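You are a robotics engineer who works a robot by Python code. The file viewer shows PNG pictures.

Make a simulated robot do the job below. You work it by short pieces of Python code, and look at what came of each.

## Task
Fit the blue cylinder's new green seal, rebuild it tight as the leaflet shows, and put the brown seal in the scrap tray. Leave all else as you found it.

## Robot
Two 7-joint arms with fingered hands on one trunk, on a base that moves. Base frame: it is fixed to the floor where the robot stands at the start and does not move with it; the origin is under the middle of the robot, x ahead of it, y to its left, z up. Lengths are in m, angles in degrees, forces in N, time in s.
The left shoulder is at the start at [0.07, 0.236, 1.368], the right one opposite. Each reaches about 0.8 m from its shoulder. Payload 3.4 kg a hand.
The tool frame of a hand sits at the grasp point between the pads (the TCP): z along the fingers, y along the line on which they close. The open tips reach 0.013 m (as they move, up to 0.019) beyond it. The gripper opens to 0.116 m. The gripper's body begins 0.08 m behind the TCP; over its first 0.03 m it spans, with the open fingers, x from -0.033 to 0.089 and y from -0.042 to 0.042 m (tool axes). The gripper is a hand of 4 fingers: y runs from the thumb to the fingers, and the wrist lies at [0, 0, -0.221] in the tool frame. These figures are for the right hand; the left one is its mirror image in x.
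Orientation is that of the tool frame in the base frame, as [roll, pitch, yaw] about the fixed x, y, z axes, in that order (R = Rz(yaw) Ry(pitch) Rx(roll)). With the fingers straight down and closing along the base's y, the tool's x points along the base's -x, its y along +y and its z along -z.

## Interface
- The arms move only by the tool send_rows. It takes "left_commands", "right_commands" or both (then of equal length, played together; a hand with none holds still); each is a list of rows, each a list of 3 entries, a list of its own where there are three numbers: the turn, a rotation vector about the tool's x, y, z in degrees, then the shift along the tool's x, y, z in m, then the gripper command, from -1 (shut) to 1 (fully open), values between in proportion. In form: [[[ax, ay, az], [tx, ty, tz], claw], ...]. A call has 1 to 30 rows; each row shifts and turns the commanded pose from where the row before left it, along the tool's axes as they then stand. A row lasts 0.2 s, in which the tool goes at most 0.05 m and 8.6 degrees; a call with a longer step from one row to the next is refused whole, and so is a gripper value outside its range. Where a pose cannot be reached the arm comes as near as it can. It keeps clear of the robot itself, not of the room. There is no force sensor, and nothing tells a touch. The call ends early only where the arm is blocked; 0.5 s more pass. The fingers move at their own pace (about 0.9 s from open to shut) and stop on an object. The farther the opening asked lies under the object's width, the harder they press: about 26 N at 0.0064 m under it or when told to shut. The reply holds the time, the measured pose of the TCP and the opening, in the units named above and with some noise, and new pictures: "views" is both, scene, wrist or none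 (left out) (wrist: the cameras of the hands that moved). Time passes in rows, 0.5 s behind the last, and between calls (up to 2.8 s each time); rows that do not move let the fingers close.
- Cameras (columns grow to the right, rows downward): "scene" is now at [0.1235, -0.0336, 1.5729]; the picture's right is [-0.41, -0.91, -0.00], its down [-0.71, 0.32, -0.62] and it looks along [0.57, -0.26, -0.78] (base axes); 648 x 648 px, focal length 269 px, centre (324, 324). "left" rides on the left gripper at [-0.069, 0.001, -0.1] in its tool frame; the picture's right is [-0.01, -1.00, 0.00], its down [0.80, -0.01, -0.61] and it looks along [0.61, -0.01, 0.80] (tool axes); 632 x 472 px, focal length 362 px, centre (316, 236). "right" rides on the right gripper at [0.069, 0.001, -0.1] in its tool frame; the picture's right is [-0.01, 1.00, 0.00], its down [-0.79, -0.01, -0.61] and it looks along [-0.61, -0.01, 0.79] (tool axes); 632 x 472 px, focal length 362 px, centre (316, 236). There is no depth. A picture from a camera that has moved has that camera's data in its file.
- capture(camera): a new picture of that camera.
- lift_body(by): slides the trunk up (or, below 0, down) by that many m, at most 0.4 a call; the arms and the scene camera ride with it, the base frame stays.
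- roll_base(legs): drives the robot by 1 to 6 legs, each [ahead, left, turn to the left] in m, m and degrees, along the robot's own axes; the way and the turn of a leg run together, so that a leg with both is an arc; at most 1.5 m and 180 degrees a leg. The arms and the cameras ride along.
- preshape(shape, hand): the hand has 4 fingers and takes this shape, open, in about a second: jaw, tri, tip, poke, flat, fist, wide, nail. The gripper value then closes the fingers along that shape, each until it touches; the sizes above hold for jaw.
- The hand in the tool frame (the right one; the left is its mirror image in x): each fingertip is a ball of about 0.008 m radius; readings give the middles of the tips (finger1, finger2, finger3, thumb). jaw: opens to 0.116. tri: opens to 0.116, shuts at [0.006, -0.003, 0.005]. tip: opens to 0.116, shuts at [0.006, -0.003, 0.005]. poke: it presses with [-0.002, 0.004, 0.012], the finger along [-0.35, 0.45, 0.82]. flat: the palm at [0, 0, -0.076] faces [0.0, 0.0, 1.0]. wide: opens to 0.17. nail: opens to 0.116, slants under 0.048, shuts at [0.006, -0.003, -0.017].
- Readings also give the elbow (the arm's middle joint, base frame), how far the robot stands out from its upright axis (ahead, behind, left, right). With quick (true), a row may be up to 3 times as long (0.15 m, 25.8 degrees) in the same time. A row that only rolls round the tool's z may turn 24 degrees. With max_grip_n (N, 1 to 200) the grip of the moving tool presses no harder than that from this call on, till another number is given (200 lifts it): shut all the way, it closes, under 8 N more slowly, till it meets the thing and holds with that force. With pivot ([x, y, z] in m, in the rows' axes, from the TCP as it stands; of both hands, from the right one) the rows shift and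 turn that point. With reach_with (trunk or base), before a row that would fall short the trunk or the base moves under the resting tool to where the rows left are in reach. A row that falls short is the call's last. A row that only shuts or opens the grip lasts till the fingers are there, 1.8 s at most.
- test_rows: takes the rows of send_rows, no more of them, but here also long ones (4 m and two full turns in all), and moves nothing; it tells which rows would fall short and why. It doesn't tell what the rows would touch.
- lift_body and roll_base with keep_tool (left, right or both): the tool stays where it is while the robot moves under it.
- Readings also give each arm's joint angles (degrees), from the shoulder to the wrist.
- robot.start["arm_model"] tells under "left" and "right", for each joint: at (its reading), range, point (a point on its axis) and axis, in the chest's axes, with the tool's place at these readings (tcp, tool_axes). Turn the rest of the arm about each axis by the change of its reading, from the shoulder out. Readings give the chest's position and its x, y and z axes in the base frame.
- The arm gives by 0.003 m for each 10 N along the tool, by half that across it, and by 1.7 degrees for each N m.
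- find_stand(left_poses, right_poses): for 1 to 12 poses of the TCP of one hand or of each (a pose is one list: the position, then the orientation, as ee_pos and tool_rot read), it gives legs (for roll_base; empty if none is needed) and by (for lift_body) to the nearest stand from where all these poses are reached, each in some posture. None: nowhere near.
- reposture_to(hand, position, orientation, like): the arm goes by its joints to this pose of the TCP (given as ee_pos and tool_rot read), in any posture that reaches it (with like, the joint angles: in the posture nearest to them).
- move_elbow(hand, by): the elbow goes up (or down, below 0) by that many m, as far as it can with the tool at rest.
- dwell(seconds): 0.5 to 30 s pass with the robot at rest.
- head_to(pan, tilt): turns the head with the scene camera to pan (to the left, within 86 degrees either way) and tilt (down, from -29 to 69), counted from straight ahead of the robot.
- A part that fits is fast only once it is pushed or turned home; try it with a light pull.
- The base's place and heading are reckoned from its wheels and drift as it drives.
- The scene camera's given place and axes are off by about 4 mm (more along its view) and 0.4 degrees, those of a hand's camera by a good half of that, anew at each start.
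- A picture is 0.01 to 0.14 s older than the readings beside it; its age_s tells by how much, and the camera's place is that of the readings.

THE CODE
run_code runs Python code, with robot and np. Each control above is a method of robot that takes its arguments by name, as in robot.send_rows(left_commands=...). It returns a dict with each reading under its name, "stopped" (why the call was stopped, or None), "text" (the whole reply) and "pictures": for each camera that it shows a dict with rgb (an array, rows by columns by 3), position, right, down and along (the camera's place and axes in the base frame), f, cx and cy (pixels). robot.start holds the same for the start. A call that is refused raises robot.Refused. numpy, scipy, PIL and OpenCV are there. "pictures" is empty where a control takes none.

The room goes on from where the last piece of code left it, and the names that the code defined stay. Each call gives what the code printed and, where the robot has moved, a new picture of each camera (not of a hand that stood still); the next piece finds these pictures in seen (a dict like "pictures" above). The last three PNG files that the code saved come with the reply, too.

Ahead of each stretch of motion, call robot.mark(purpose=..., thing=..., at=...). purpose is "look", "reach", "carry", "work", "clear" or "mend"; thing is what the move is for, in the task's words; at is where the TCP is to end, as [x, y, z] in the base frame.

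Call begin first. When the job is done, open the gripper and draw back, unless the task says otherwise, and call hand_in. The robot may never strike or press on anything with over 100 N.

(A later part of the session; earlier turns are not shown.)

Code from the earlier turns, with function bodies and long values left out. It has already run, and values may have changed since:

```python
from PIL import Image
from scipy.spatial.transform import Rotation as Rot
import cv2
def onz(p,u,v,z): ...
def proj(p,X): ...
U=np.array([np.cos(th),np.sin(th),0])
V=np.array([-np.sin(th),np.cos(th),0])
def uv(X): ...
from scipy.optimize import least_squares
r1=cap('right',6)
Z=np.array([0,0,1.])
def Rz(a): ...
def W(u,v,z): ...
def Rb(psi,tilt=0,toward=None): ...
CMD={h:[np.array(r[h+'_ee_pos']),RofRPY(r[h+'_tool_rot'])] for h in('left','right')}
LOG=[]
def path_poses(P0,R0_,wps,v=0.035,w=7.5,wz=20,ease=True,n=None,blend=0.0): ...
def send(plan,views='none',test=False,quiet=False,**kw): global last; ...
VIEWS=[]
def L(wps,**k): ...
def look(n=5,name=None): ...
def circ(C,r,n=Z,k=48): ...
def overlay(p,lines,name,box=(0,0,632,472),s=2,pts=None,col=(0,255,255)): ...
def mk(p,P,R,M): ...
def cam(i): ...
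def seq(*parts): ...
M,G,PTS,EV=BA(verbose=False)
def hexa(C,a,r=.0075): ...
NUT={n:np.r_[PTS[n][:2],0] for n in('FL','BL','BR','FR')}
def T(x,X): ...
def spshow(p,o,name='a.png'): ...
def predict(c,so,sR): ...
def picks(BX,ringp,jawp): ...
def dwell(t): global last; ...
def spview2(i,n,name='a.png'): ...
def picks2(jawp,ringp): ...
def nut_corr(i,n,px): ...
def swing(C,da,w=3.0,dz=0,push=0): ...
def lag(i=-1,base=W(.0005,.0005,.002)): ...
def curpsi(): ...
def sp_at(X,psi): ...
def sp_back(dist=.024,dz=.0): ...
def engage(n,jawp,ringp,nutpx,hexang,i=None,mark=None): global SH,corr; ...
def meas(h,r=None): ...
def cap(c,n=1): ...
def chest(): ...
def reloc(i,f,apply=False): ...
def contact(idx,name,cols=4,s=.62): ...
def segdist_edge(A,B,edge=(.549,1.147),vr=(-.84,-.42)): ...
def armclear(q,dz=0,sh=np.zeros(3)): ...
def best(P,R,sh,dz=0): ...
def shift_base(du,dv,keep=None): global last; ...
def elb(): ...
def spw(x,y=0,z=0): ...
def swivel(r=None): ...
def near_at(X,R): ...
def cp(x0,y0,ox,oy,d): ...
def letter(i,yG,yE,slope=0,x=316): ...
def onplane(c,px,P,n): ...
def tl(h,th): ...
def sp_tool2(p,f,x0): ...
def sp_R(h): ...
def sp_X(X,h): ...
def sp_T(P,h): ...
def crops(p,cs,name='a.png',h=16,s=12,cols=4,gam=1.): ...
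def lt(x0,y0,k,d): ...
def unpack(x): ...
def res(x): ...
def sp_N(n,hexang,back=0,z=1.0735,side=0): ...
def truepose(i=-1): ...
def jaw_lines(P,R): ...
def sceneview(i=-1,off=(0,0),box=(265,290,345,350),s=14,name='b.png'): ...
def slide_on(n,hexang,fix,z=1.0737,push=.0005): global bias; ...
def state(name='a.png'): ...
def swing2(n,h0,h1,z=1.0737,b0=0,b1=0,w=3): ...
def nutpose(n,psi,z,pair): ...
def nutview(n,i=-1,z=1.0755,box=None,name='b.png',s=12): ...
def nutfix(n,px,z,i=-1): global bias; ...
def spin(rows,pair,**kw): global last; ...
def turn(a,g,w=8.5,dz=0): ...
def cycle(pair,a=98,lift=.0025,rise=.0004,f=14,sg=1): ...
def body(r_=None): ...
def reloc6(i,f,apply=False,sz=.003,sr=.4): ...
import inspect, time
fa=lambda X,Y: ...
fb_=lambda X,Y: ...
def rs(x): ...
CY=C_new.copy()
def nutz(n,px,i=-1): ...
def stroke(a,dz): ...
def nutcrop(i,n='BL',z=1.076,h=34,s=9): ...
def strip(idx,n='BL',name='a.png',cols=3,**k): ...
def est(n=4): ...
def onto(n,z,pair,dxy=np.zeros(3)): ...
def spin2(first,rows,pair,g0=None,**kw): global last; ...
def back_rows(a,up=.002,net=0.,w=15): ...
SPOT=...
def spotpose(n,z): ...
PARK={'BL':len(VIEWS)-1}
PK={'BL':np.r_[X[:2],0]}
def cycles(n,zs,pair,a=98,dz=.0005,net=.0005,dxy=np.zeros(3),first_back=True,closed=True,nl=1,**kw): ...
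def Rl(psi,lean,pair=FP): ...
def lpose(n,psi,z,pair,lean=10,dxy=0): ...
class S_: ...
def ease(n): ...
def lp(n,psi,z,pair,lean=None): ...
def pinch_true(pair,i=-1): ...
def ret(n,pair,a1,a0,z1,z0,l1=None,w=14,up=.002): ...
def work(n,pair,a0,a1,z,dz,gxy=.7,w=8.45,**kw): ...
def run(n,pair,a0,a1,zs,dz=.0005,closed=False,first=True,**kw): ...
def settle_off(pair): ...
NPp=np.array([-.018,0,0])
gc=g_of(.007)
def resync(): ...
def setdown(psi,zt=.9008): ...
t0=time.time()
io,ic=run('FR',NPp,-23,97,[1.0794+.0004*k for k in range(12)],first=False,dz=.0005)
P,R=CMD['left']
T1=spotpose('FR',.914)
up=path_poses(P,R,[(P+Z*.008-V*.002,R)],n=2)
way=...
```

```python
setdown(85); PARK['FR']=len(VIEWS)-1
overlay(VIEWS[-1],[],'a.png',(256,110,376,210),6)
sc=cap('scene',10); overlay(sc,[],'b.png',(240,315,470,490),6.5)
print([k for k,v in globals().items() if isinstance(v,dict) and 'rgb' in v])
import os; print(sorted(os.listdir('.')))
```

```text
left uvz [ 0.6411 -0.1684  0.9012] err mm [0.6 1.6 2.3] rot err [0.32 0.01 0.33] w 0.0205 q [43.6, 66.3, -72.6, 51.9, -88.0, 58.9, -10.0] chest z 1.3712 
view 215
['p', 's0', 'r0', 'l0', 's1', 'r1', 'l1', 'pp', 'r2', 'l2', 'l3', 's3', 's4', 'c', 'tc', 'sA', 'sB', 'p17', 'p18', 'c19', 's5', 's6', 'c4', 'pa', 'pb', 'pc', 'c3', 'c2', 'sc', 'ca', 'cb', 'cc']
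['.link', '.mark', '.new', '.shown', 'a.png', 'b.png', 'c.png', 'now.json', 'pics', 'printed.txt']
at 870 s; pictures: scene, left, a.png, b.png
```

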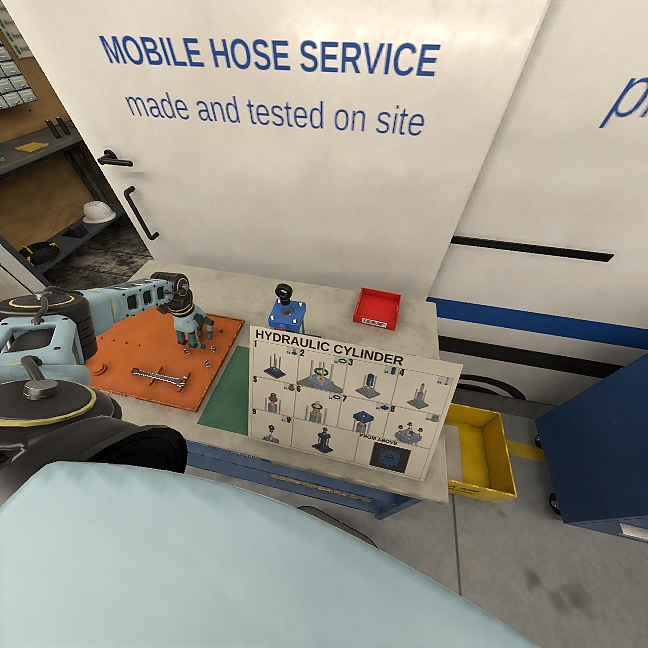

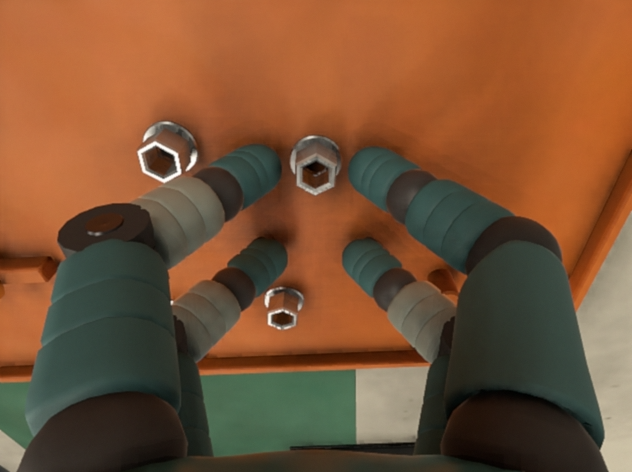

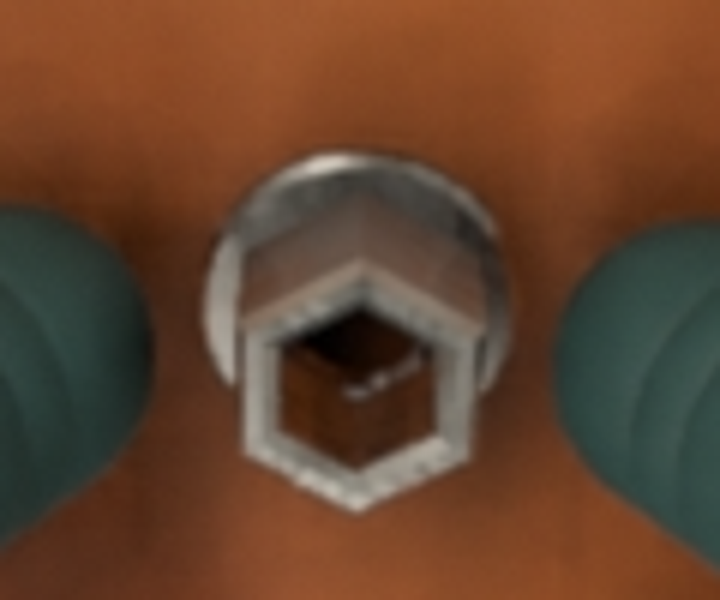

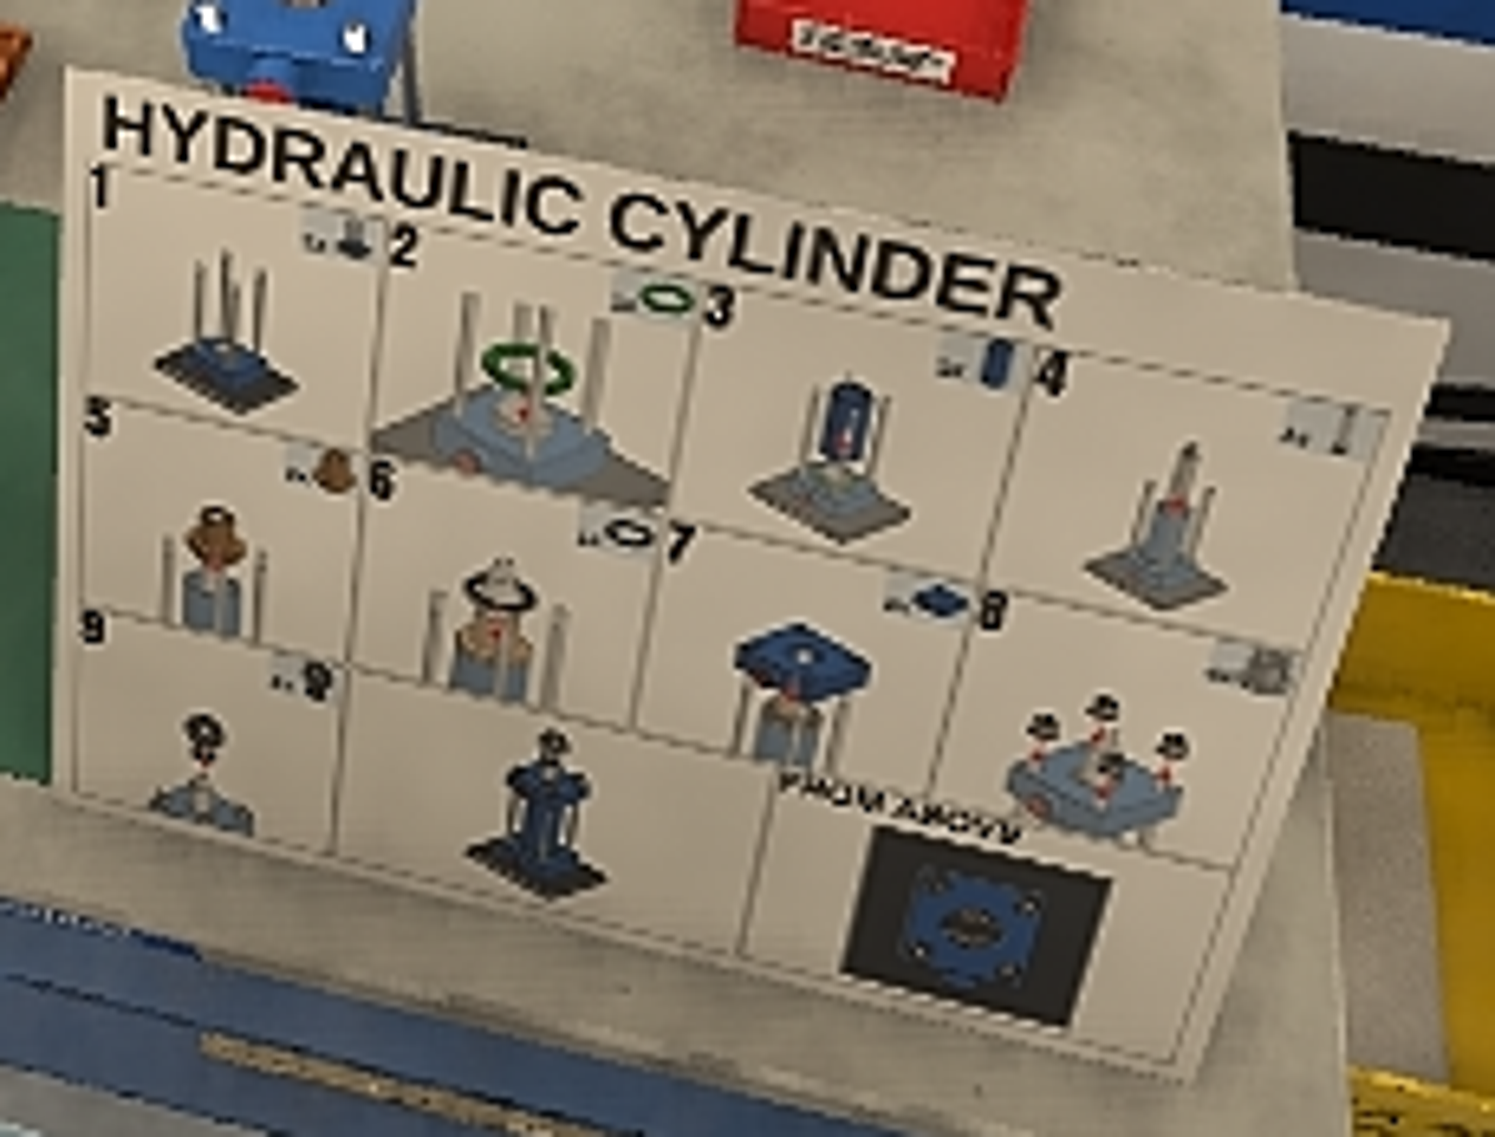

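```python
VIEWS[215]['load']=20; X=onz(cam(215),256+361/6,110+387/6,.8985); PK['FR']=np.r_[X[:2],0]; print('parked FR',uv(X))
ks=['s0','r0','l0','s1','r1','l1','pp','r2','l2','l3','s3','s4','sA','sB','s5','s6']
ims=[]
for k in ks:
    im=np.array(Image.fromarray(globals()[k]['rgb']).resize((380,300))); cv2.putText(im,k,(5,25),cv2.FONT_HERSHEY_SIMPLEX,.8,(255,255,0),2); ims.append(im)
Image.fromarray(np.vstack([np.hstack(ims[i:i+4]) for i in range(0,16,4)])).save('a.png')
contact(list(range(0,30)),'b.png',cols=6,s=.42)
```

```text
parked FR [ 0.6417 -0.1501  0.8985]
at 870 s; pictures: a.png, b.png
```

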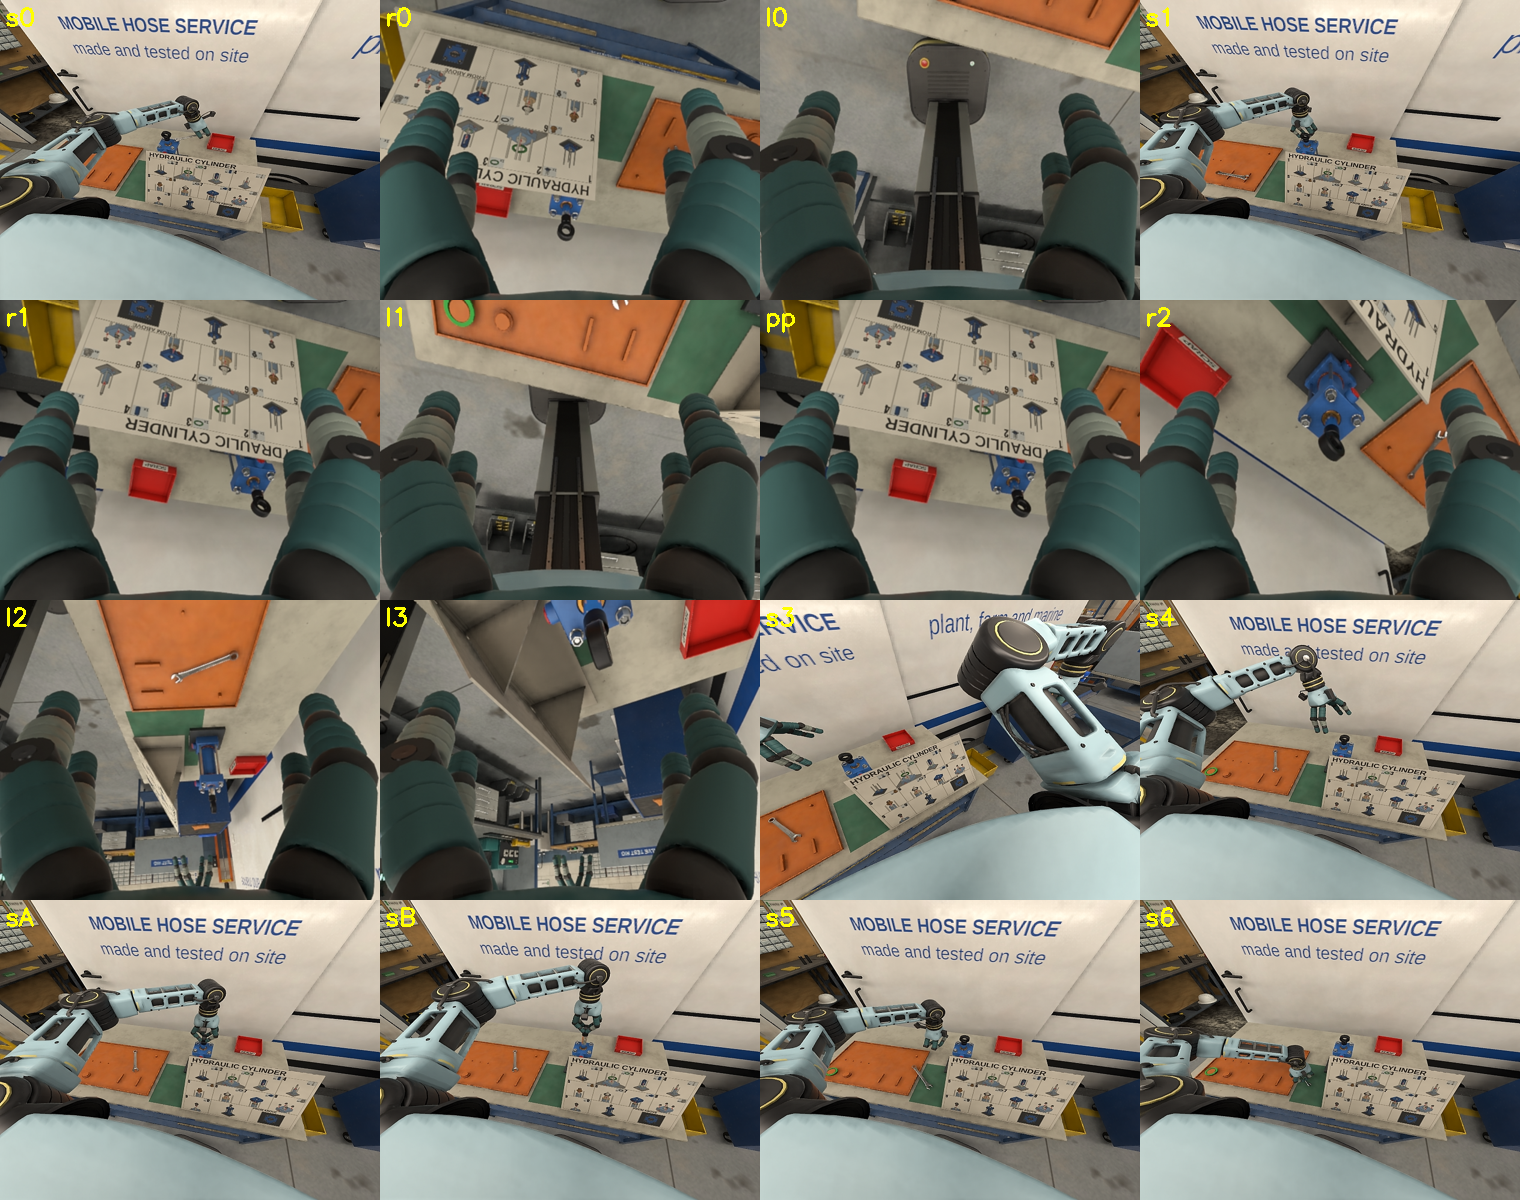

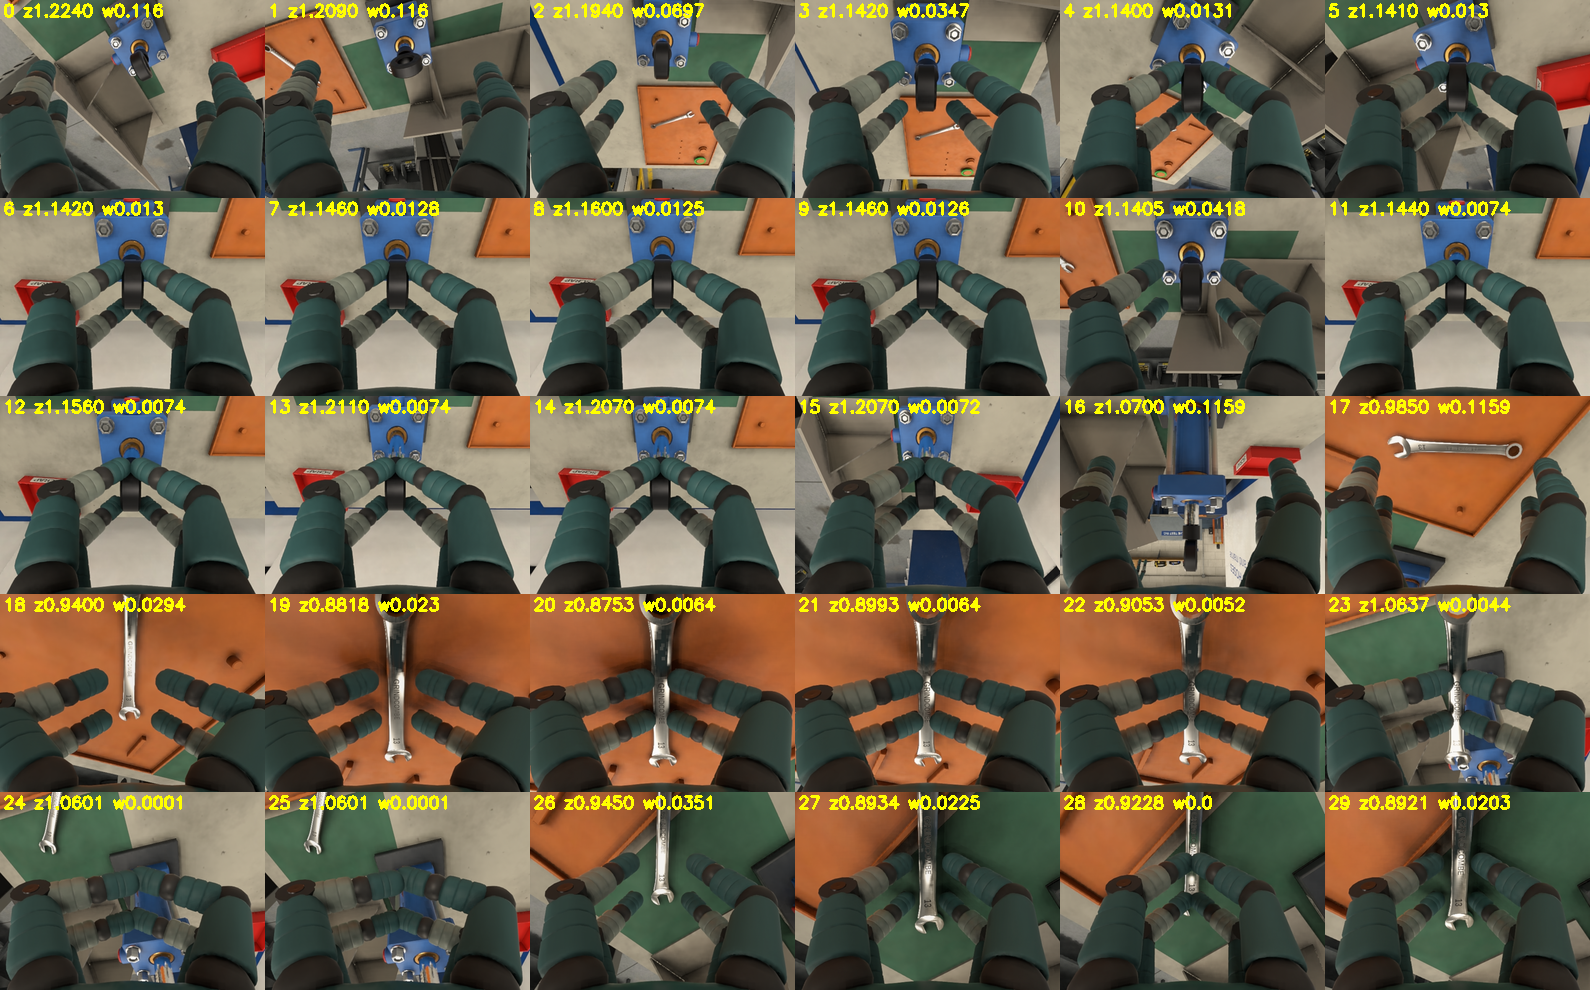

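```python
im=Image.fromarray(r1['rgb']).crop((100,0,560,230)).rotate(180).resize((460*4,230*4),Image.LANCZOS); im.save('a.png')
overlay(VIEWS[16],[],'b.png',(200,0,440,430),3)
for i in range(3,16): print(i,uv(VIEWS[i]['meas'][0]).round(4),uv(VIEWS[i]['cmd'][0]).round(4),VIEWS[i]['w'],VIEWS[i]['q'][6])
```

```text
3 [ 0.6723 -0.4559  1.1431] [ 0.6726 -0.4557  1.142 ] 0.0347 -119.9
4 [ 0.6724 -0.4543  1.138 ] [ 0.6728 -0.4556  1.14  ] 0.0131 -90.7
5 [ 0.6734 -0.4561  1.1392] [ 0.6724 -0.4556  1.141 ] 0.013 39.8
6 [ 0.6749 -0.454   1.14  ] [ 0.6724 -0.4556  1.142 ] 0.013 150.0
7 [ 0.6737 -0.4554  1.1445] [ 0.6725 -0.4554  1.146 ] 0.0128 150.0
8 [ 0.6744 -0.4552  1.1575] [ 0.6725 -0.4554  1.16  ] 0.0125 150.1
9 [ 0.6739 -0.4557  1.1464] [ 0.6725 -0.4554  1.146 ] 0.0126 149.7
10 [ 0.6728 -0.4566  1.1418] [ 0.6725 -0.4554  1.1405] 0.0418 -30.7
11 [ 0.6723 -0.4553  1.1436] [ 0.6725 -0.4554  1.144 ] 0.0074 149.6
12 [ 0.6735 -0.4542  1.1521] [ 0.6725 -0.4554  1.156 ] 0.0074 150.1
13 [ 0.6757 -0.4547  1.1997] [ 0.6735 -0.4554  1.211 ] 0.0074 149.8
14 [ 0.6738 -0.4543  1.1998] [ 0.6725 -0.4554  1.207 ] 0.0074 149.8
15 [ 0.6758 -0.4543  1.2015] [ 0.6725 -0.4554  1.207 ] 0.0072 60.0
at 870 s; pictures: a.png, b.png
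```

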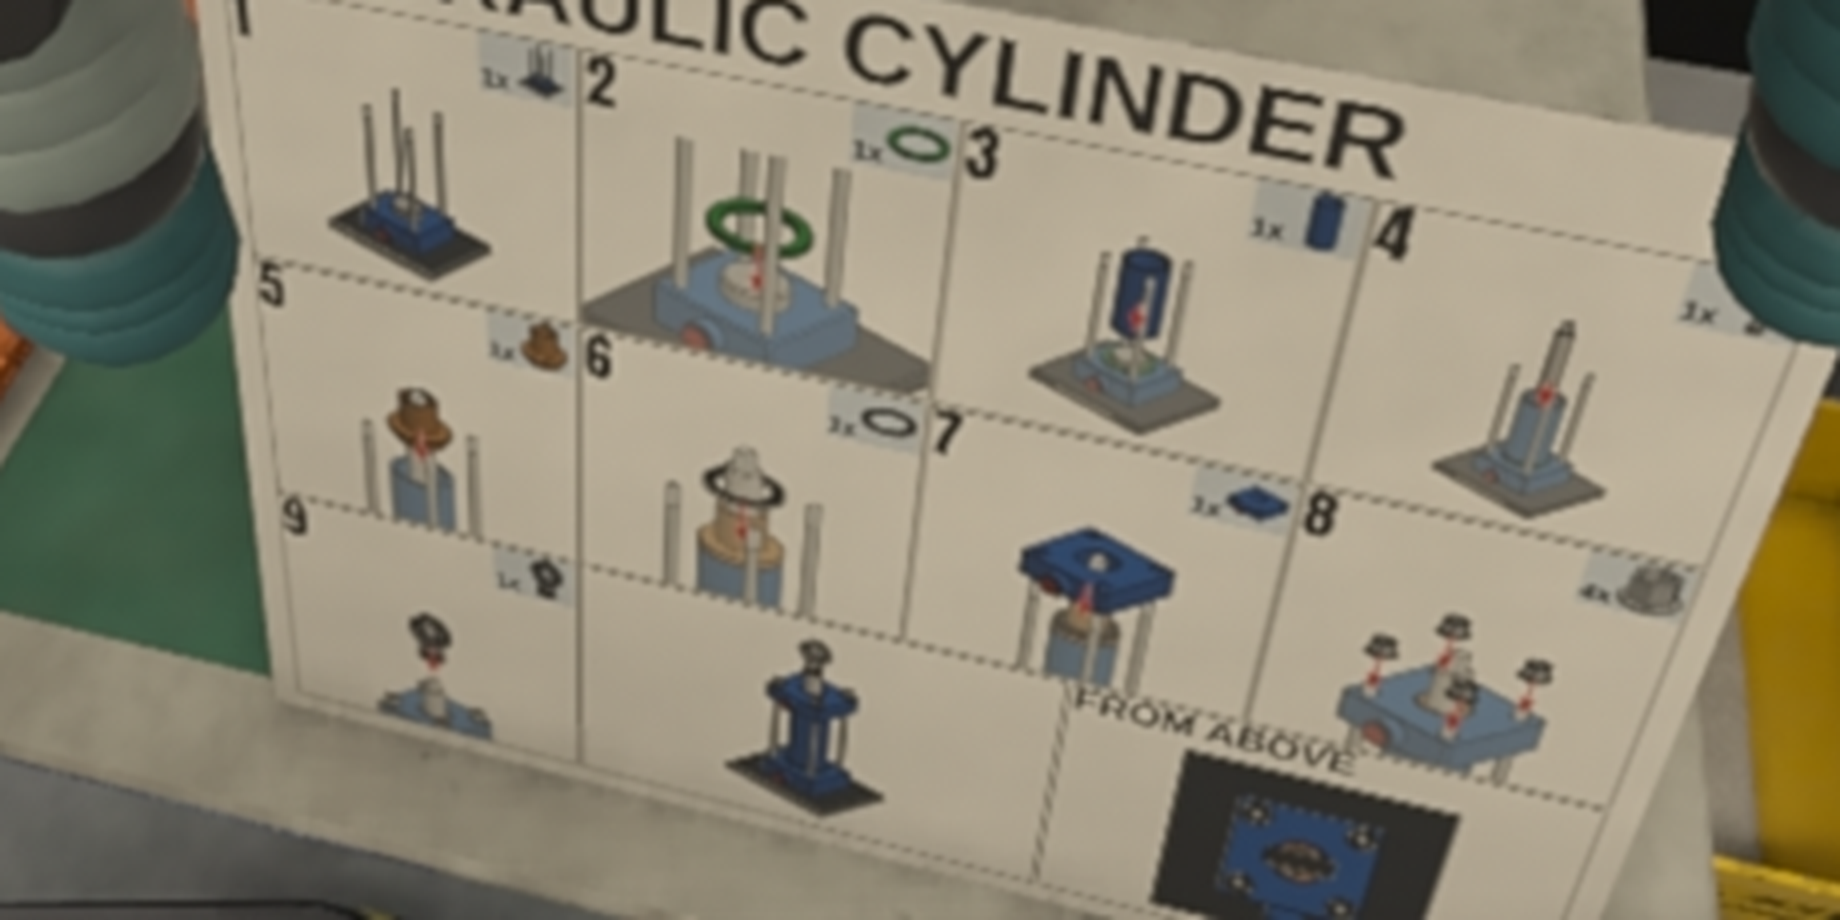

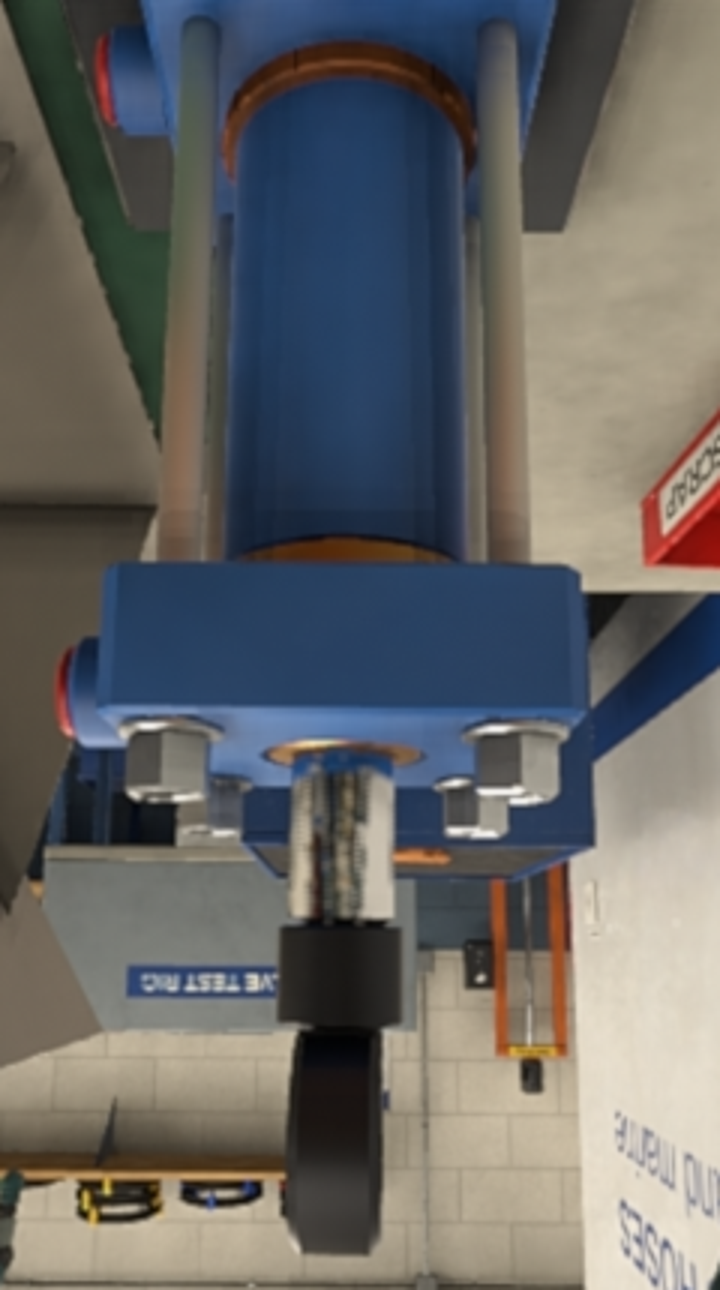

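```python
overlay(VIEWS[16],[],'a.png',(285,285,341,325),24)
c16=cam(16); print(uv(c16['position']))
ims=[overlay(VIEWS[i],[],None,(250,60,390,300),3.2) for i in (2,3,10)]
Image.fromarray(np.hstack(ims)).save('b.png')
for c,r in LOG[:40]:
    x=c['left'][1][:,0]; print(r['time_s'],uv(c['left'][0]).round(4),r['left_joint angles'][6],r['left_grip_width'])
```

```text
[ 0.6742 -0.2466  1.1011]
6.2 [0.57 0.17 1.25] 24.9 0.116
13.4 [ 0.672 -0.43   1.225] 28.1 0.116
16.1 [ 0.685 -0.445  1.21 ] -48.4 0.116
18.7 [ 0.672 -0.452  1.195] -120.0 0.0697
20.3 [ 0.6726 -0.4557  1.142 ] -119.9 0.0347
23.8 [ 0.6728 -0.4556  1.14  ] -90.7 0.0131
27.6 [ 0.6724 -0.4556  1.141 ] 39.8 0.013
31.2 [ 0.6724 -0.4556  1.142 ] 150.0 0.013
32.4 [ 0.6725 -0.4554  1.146 ] 150.0 0.0128
33.9 [ 0.6725 -0.4554  1.16  ] 150.1 0.0125
35.1 [ 0.6725 -0.4554  1.146 ] 149.7 0.0126
39.0 [ 0.6725 -0.4554  1.1405] -30.7 0.0418
45.3 [ 0.6725 -0.4554  1.144 ] 149.6 0.0074
46.6 [ 0.6725 -0.4554  1.156 ] 150.1 0.0074
47.9 [ 0.6735 -0.4554  1.18  ] 149.9 0.0076
48.7 [ 0.6735 -0.4554  1.19  ] 149.7 0.0076
49.4 [ 0.6735 -0.4554  1.197 ] 149.5 0.0076
50.1 [ 0.6735 -0.4554  1.204 ] 149.4 0.0075
50.6 [ 0.6735 -0.4554  1.211 ] 149.8 0.0074
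51.2 [ 0.6725 -0.4554  1.207 ] 149.8 0.0074
54.3 [ 0.6725 -0.4554  1.207 ] 60.0 0.0072
55.9 [ 0.6725 -0.4554  1.141 ] 59.5 0.0079
60.0 [ 0.6725 -0.3654  1.07  ] 18.5 0.1159
62.2 [ 0.637 -0.112  0.985] 44.4 0.1159
66.3 [ 0.642 -0.112  0.94 ] -47.2 0.0294
67.9 [ 0.6457 -0.1076  0.8818] -54.9 0.023
68.8 [ 0.6457 -0.1076  0.8753] -55.4 0.023
69.7 [ 0.6457 -0.1076  0.8753] -55.3 0.0064
70.9 [ 0.6457 -0.1076  0.8993] -53.3 0.0064
72.1 [ 0.6457 -0.1076  0.9053] -52.9 0.0052
74.9 [ 0.6629 -0.3199  1.0637] 34.5 0.0044
76.6 [ 0.664  -0.3404  1.0601] 36.6 0.0001
79.7 [ 0.535 -0.301  0.945] 29.5 0.0351
81.2 [ 0.5345 -0.3004  0.8934] 28.5 0.0225
83.6 [ 0.5345 -0.3004  0.9228] 27.8 0.0
86.1 [ 0.5341 -0.3005  0.8921] 22.7 0.0203
87.1 [ 0.5341 -0.3005  0.8921] 22.6 0.0149
88.8 [ 0.5341 -0.3005  0.9171] 22.5 0.0114
93.3 [ 0.549  -0.301   0.8955] 62.0 0.0239
95.0 [ 0.549 -0.235  0.945] 56.6 0.034
at 870 s; pictures: a.png, b.png
```

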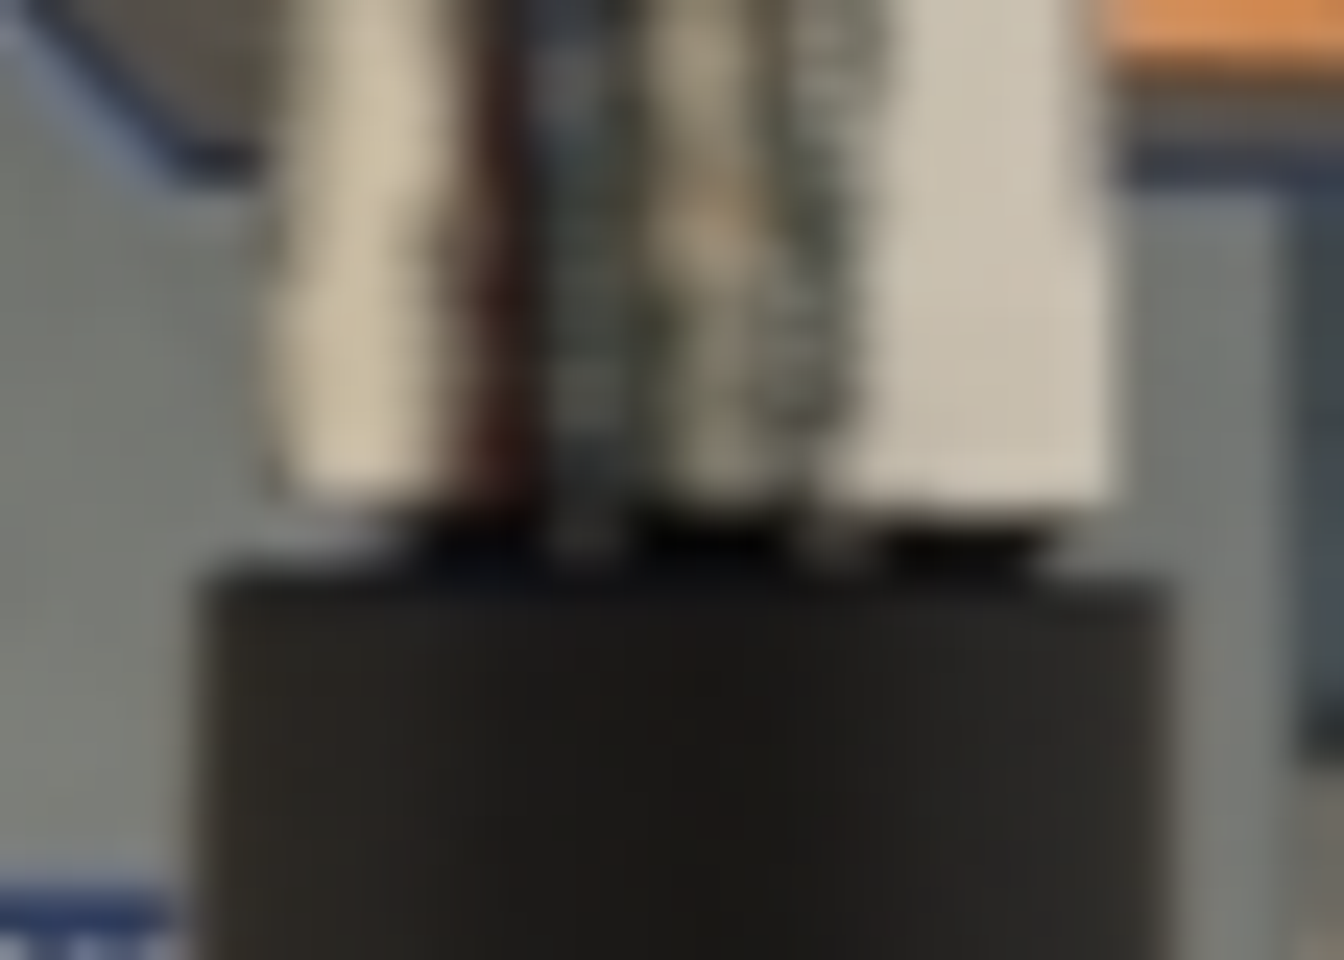

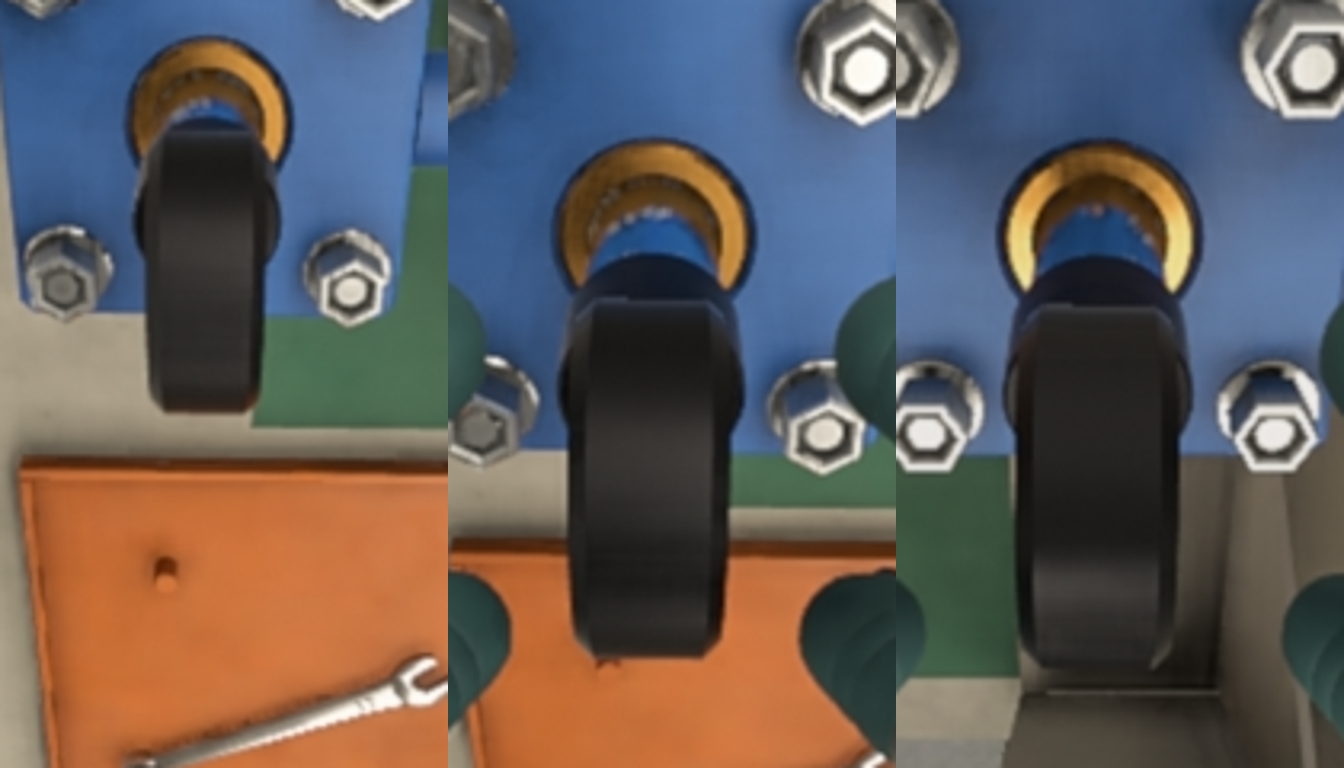

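```python
old={n:W(*p) for n,p in dict(FL=(.6436,-.4265,1.0746),BL=(.7014,-.4261,1.0746),BR=(.7012,-.4844,1.0746),FR=(.6436,-.4843,1.0746)).items()}
cs=[];ims=[]
for i in (2,3,10):
    c=cam(i)
    for n in old:
        q=proj(c,old[n]); x,y=int(round(q[0])),int(round(q[1])); cs.append((i,n,x,y)); ims.append(overlay(VIEWS[i],[],None,(x-12,y-12,x+12,y+12),16))
Image.fromarray(np.vstack([np.hstack(ims[i:i+4]) for i in range(0,12,4)])).save('a.png'); print(cs)
```

```text
[(2, 'FL', 360, 151), (2, 'BL', 270, 150), (2, 'BR', 263, 50), (2, 'FR', 368, 52), (3, 'FL', 368, 195), (3, 'BL', 259, 195), (3, 'BR', 248, 79), (3, 'FR', 380, 81), (10, 'FL', 260, 195), (10, 'BL', 246, 80), (10, 'BR', 381, 81), (10, 'FR', 368, 195)]
at 870 s; pictures: a.png
```

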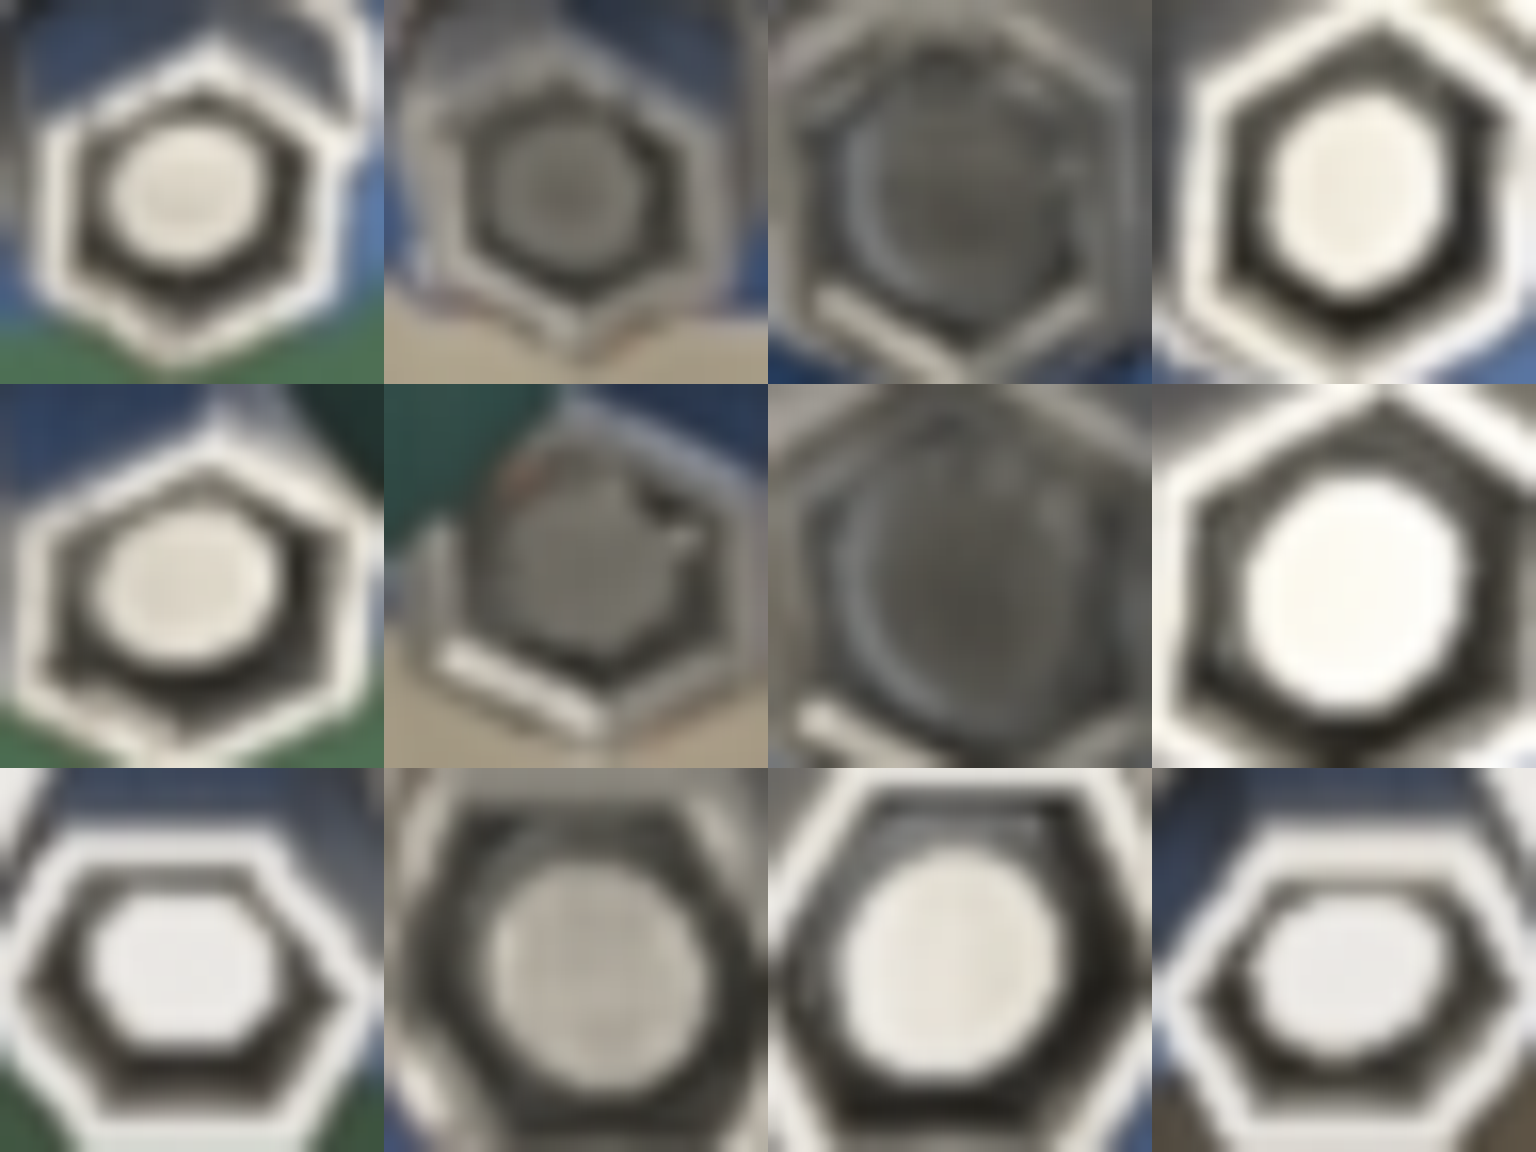

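```python
pk=[(187,192),(570,192),(965,192),(1357,193),(187,588),(588,568),(975,590),(1355,594),(183,970),(598,978),(950,965),(1348,972)]
FC={}
def fitcam(i,pts,sp=.001,sr=.2,spx=.25):
    p=VIEWS[i]; Pm,Rm=truepose(i)
    def c_(x): return mk(p,Pm+x[:3],Rot.from_rotvec(x[3:]).as_matrix()@Rm,M)
    def r_(x): c=c_(x); return np.concatenate([(proj(c,X)-np.array(q))/spx for X,q in pts]+[x[:3]/sp,x[3:]/np.radians(sr)])
    s=least_squares(r_,np.zeros(6),x_scale=1e-3); print(i,'shift',(uv(s.x[:3])*1000).round(1),np.degrees(s.x[3:]).round(2),'res',s.fun[:2*len(pts)].round(1)); return c_(s.x)
for j,i in enumerate((2,3,10)):
    pts=[]
    for k in range(4):
        _,n,x,y=cs[4*j+k]; X,Y=pk[4*j+k]; pts.append((old[n],(x-12+(X-384*k)/16,y-12+(Y-384*j)/16)))
    FC[i]=fitcam(i,pts)
C0=W(.67245,-.4553,0); ims=[]
for i,nrm in((2,U),(3,U),(10,V)):
    c=FC[i]; ls=[proj(c,circ(C0+Z*1.1333+nrm*s_*.005,.01975,nrm)) for s_ in(-1,1)]+[proj(c,circ(C0+Z*z,.012)) for z in(1.096,1.113)]+[proj(c,circ(C0+Z*1.063,.0155))]
    q=proj(c,C0+Z*1.115); x,y=int(q[0]),int(q[1]); ims.append(overlay(VIEWS[i],ls,None,(x-38,y-90,x+38,y+100),6.5)); print((x-38,y-90))
Image.fromarray(np.hstack(ims)).save('a.png')
```

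```text
2 shift [-0.6 -0.5  0.4] [-0.03 -0.01  0.22] res [-0.3 -0.3  0.5  0.7 -0.3  0.1  0.3 -0.4]
3 shift [-0.2  0.5  0.4] [ 0.1  -0.18  0.09] res [-0.3 -0.5 -0.5  1.3  0.8 -0.  -0.1 -0.5]
10 shift [0.2 0.1 0.5] [-0.14 -0.22  0.06] res [ 1.4 -0.4 -2.  -0.7  0.6  1.7  0.3 -0.7]
(276, 40)
(275, 95)
(275, 95)
at 870 s; pictures: a.png
```

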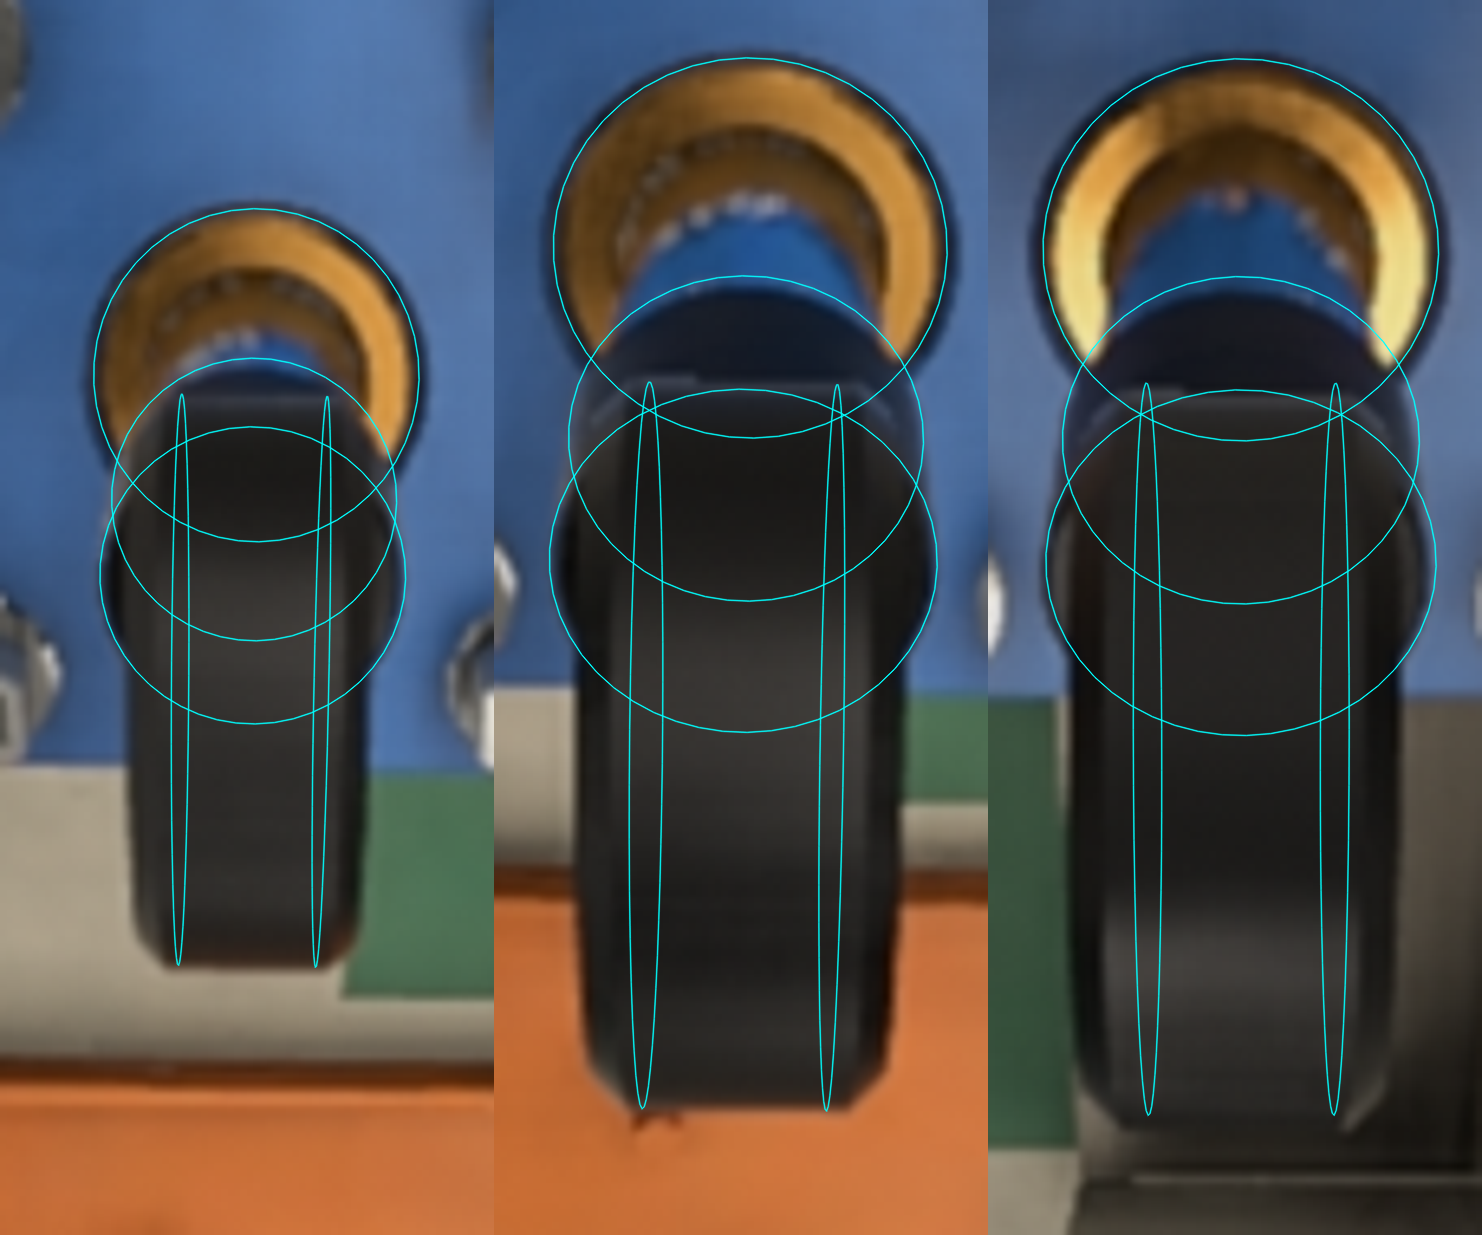

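```python
c=cam(16)
ls=[proj(c,hexa(old[n]*[1,1,0]+Z*1.0755,90)) for n in old]+[proj(c,circ(C0+Z*1.1333+U*s_*.005,.01975,U)) for s_ in(-1,1)]+[proj(c,circ(C0+Z*z,.012)) for z in(1.096,1.113)]+[proj(c,circ(C0+Z*1.063,.0155))]
overlay(VIEWS[16],ls,'a.png',(230,230,400,430),6.5)
ims=[]
for i,ang in((140,0),(112,0),(167,8),(199,12)):
    VIEWS[i]['load']=20; c=cam(i); nrm=Rz(ang)@U
    ls=[proj(c,circ(CY+Z*1.1333+nrm*s_*.005,.01975,nrm)) for s_ in(-1,1)]+[proj(c,circ(CY+Z*z,.012)) for z in(1.096,1.113)]+[proj(c,circ(CY+Z*1.063,.0155))]+[proj(c,circ(NUT[n]+Z*1.0746,.003)) for n in NUT]
    ims.append(overlay(VIEWS[i],ls,None,s=1.3))
Image.fromarray(np.vstack([np.hstack(ims[:2]),np.hstack(ims[2:])])).save('b.png')
```

```text
at 870 s; pictures: a.png, b.png
```

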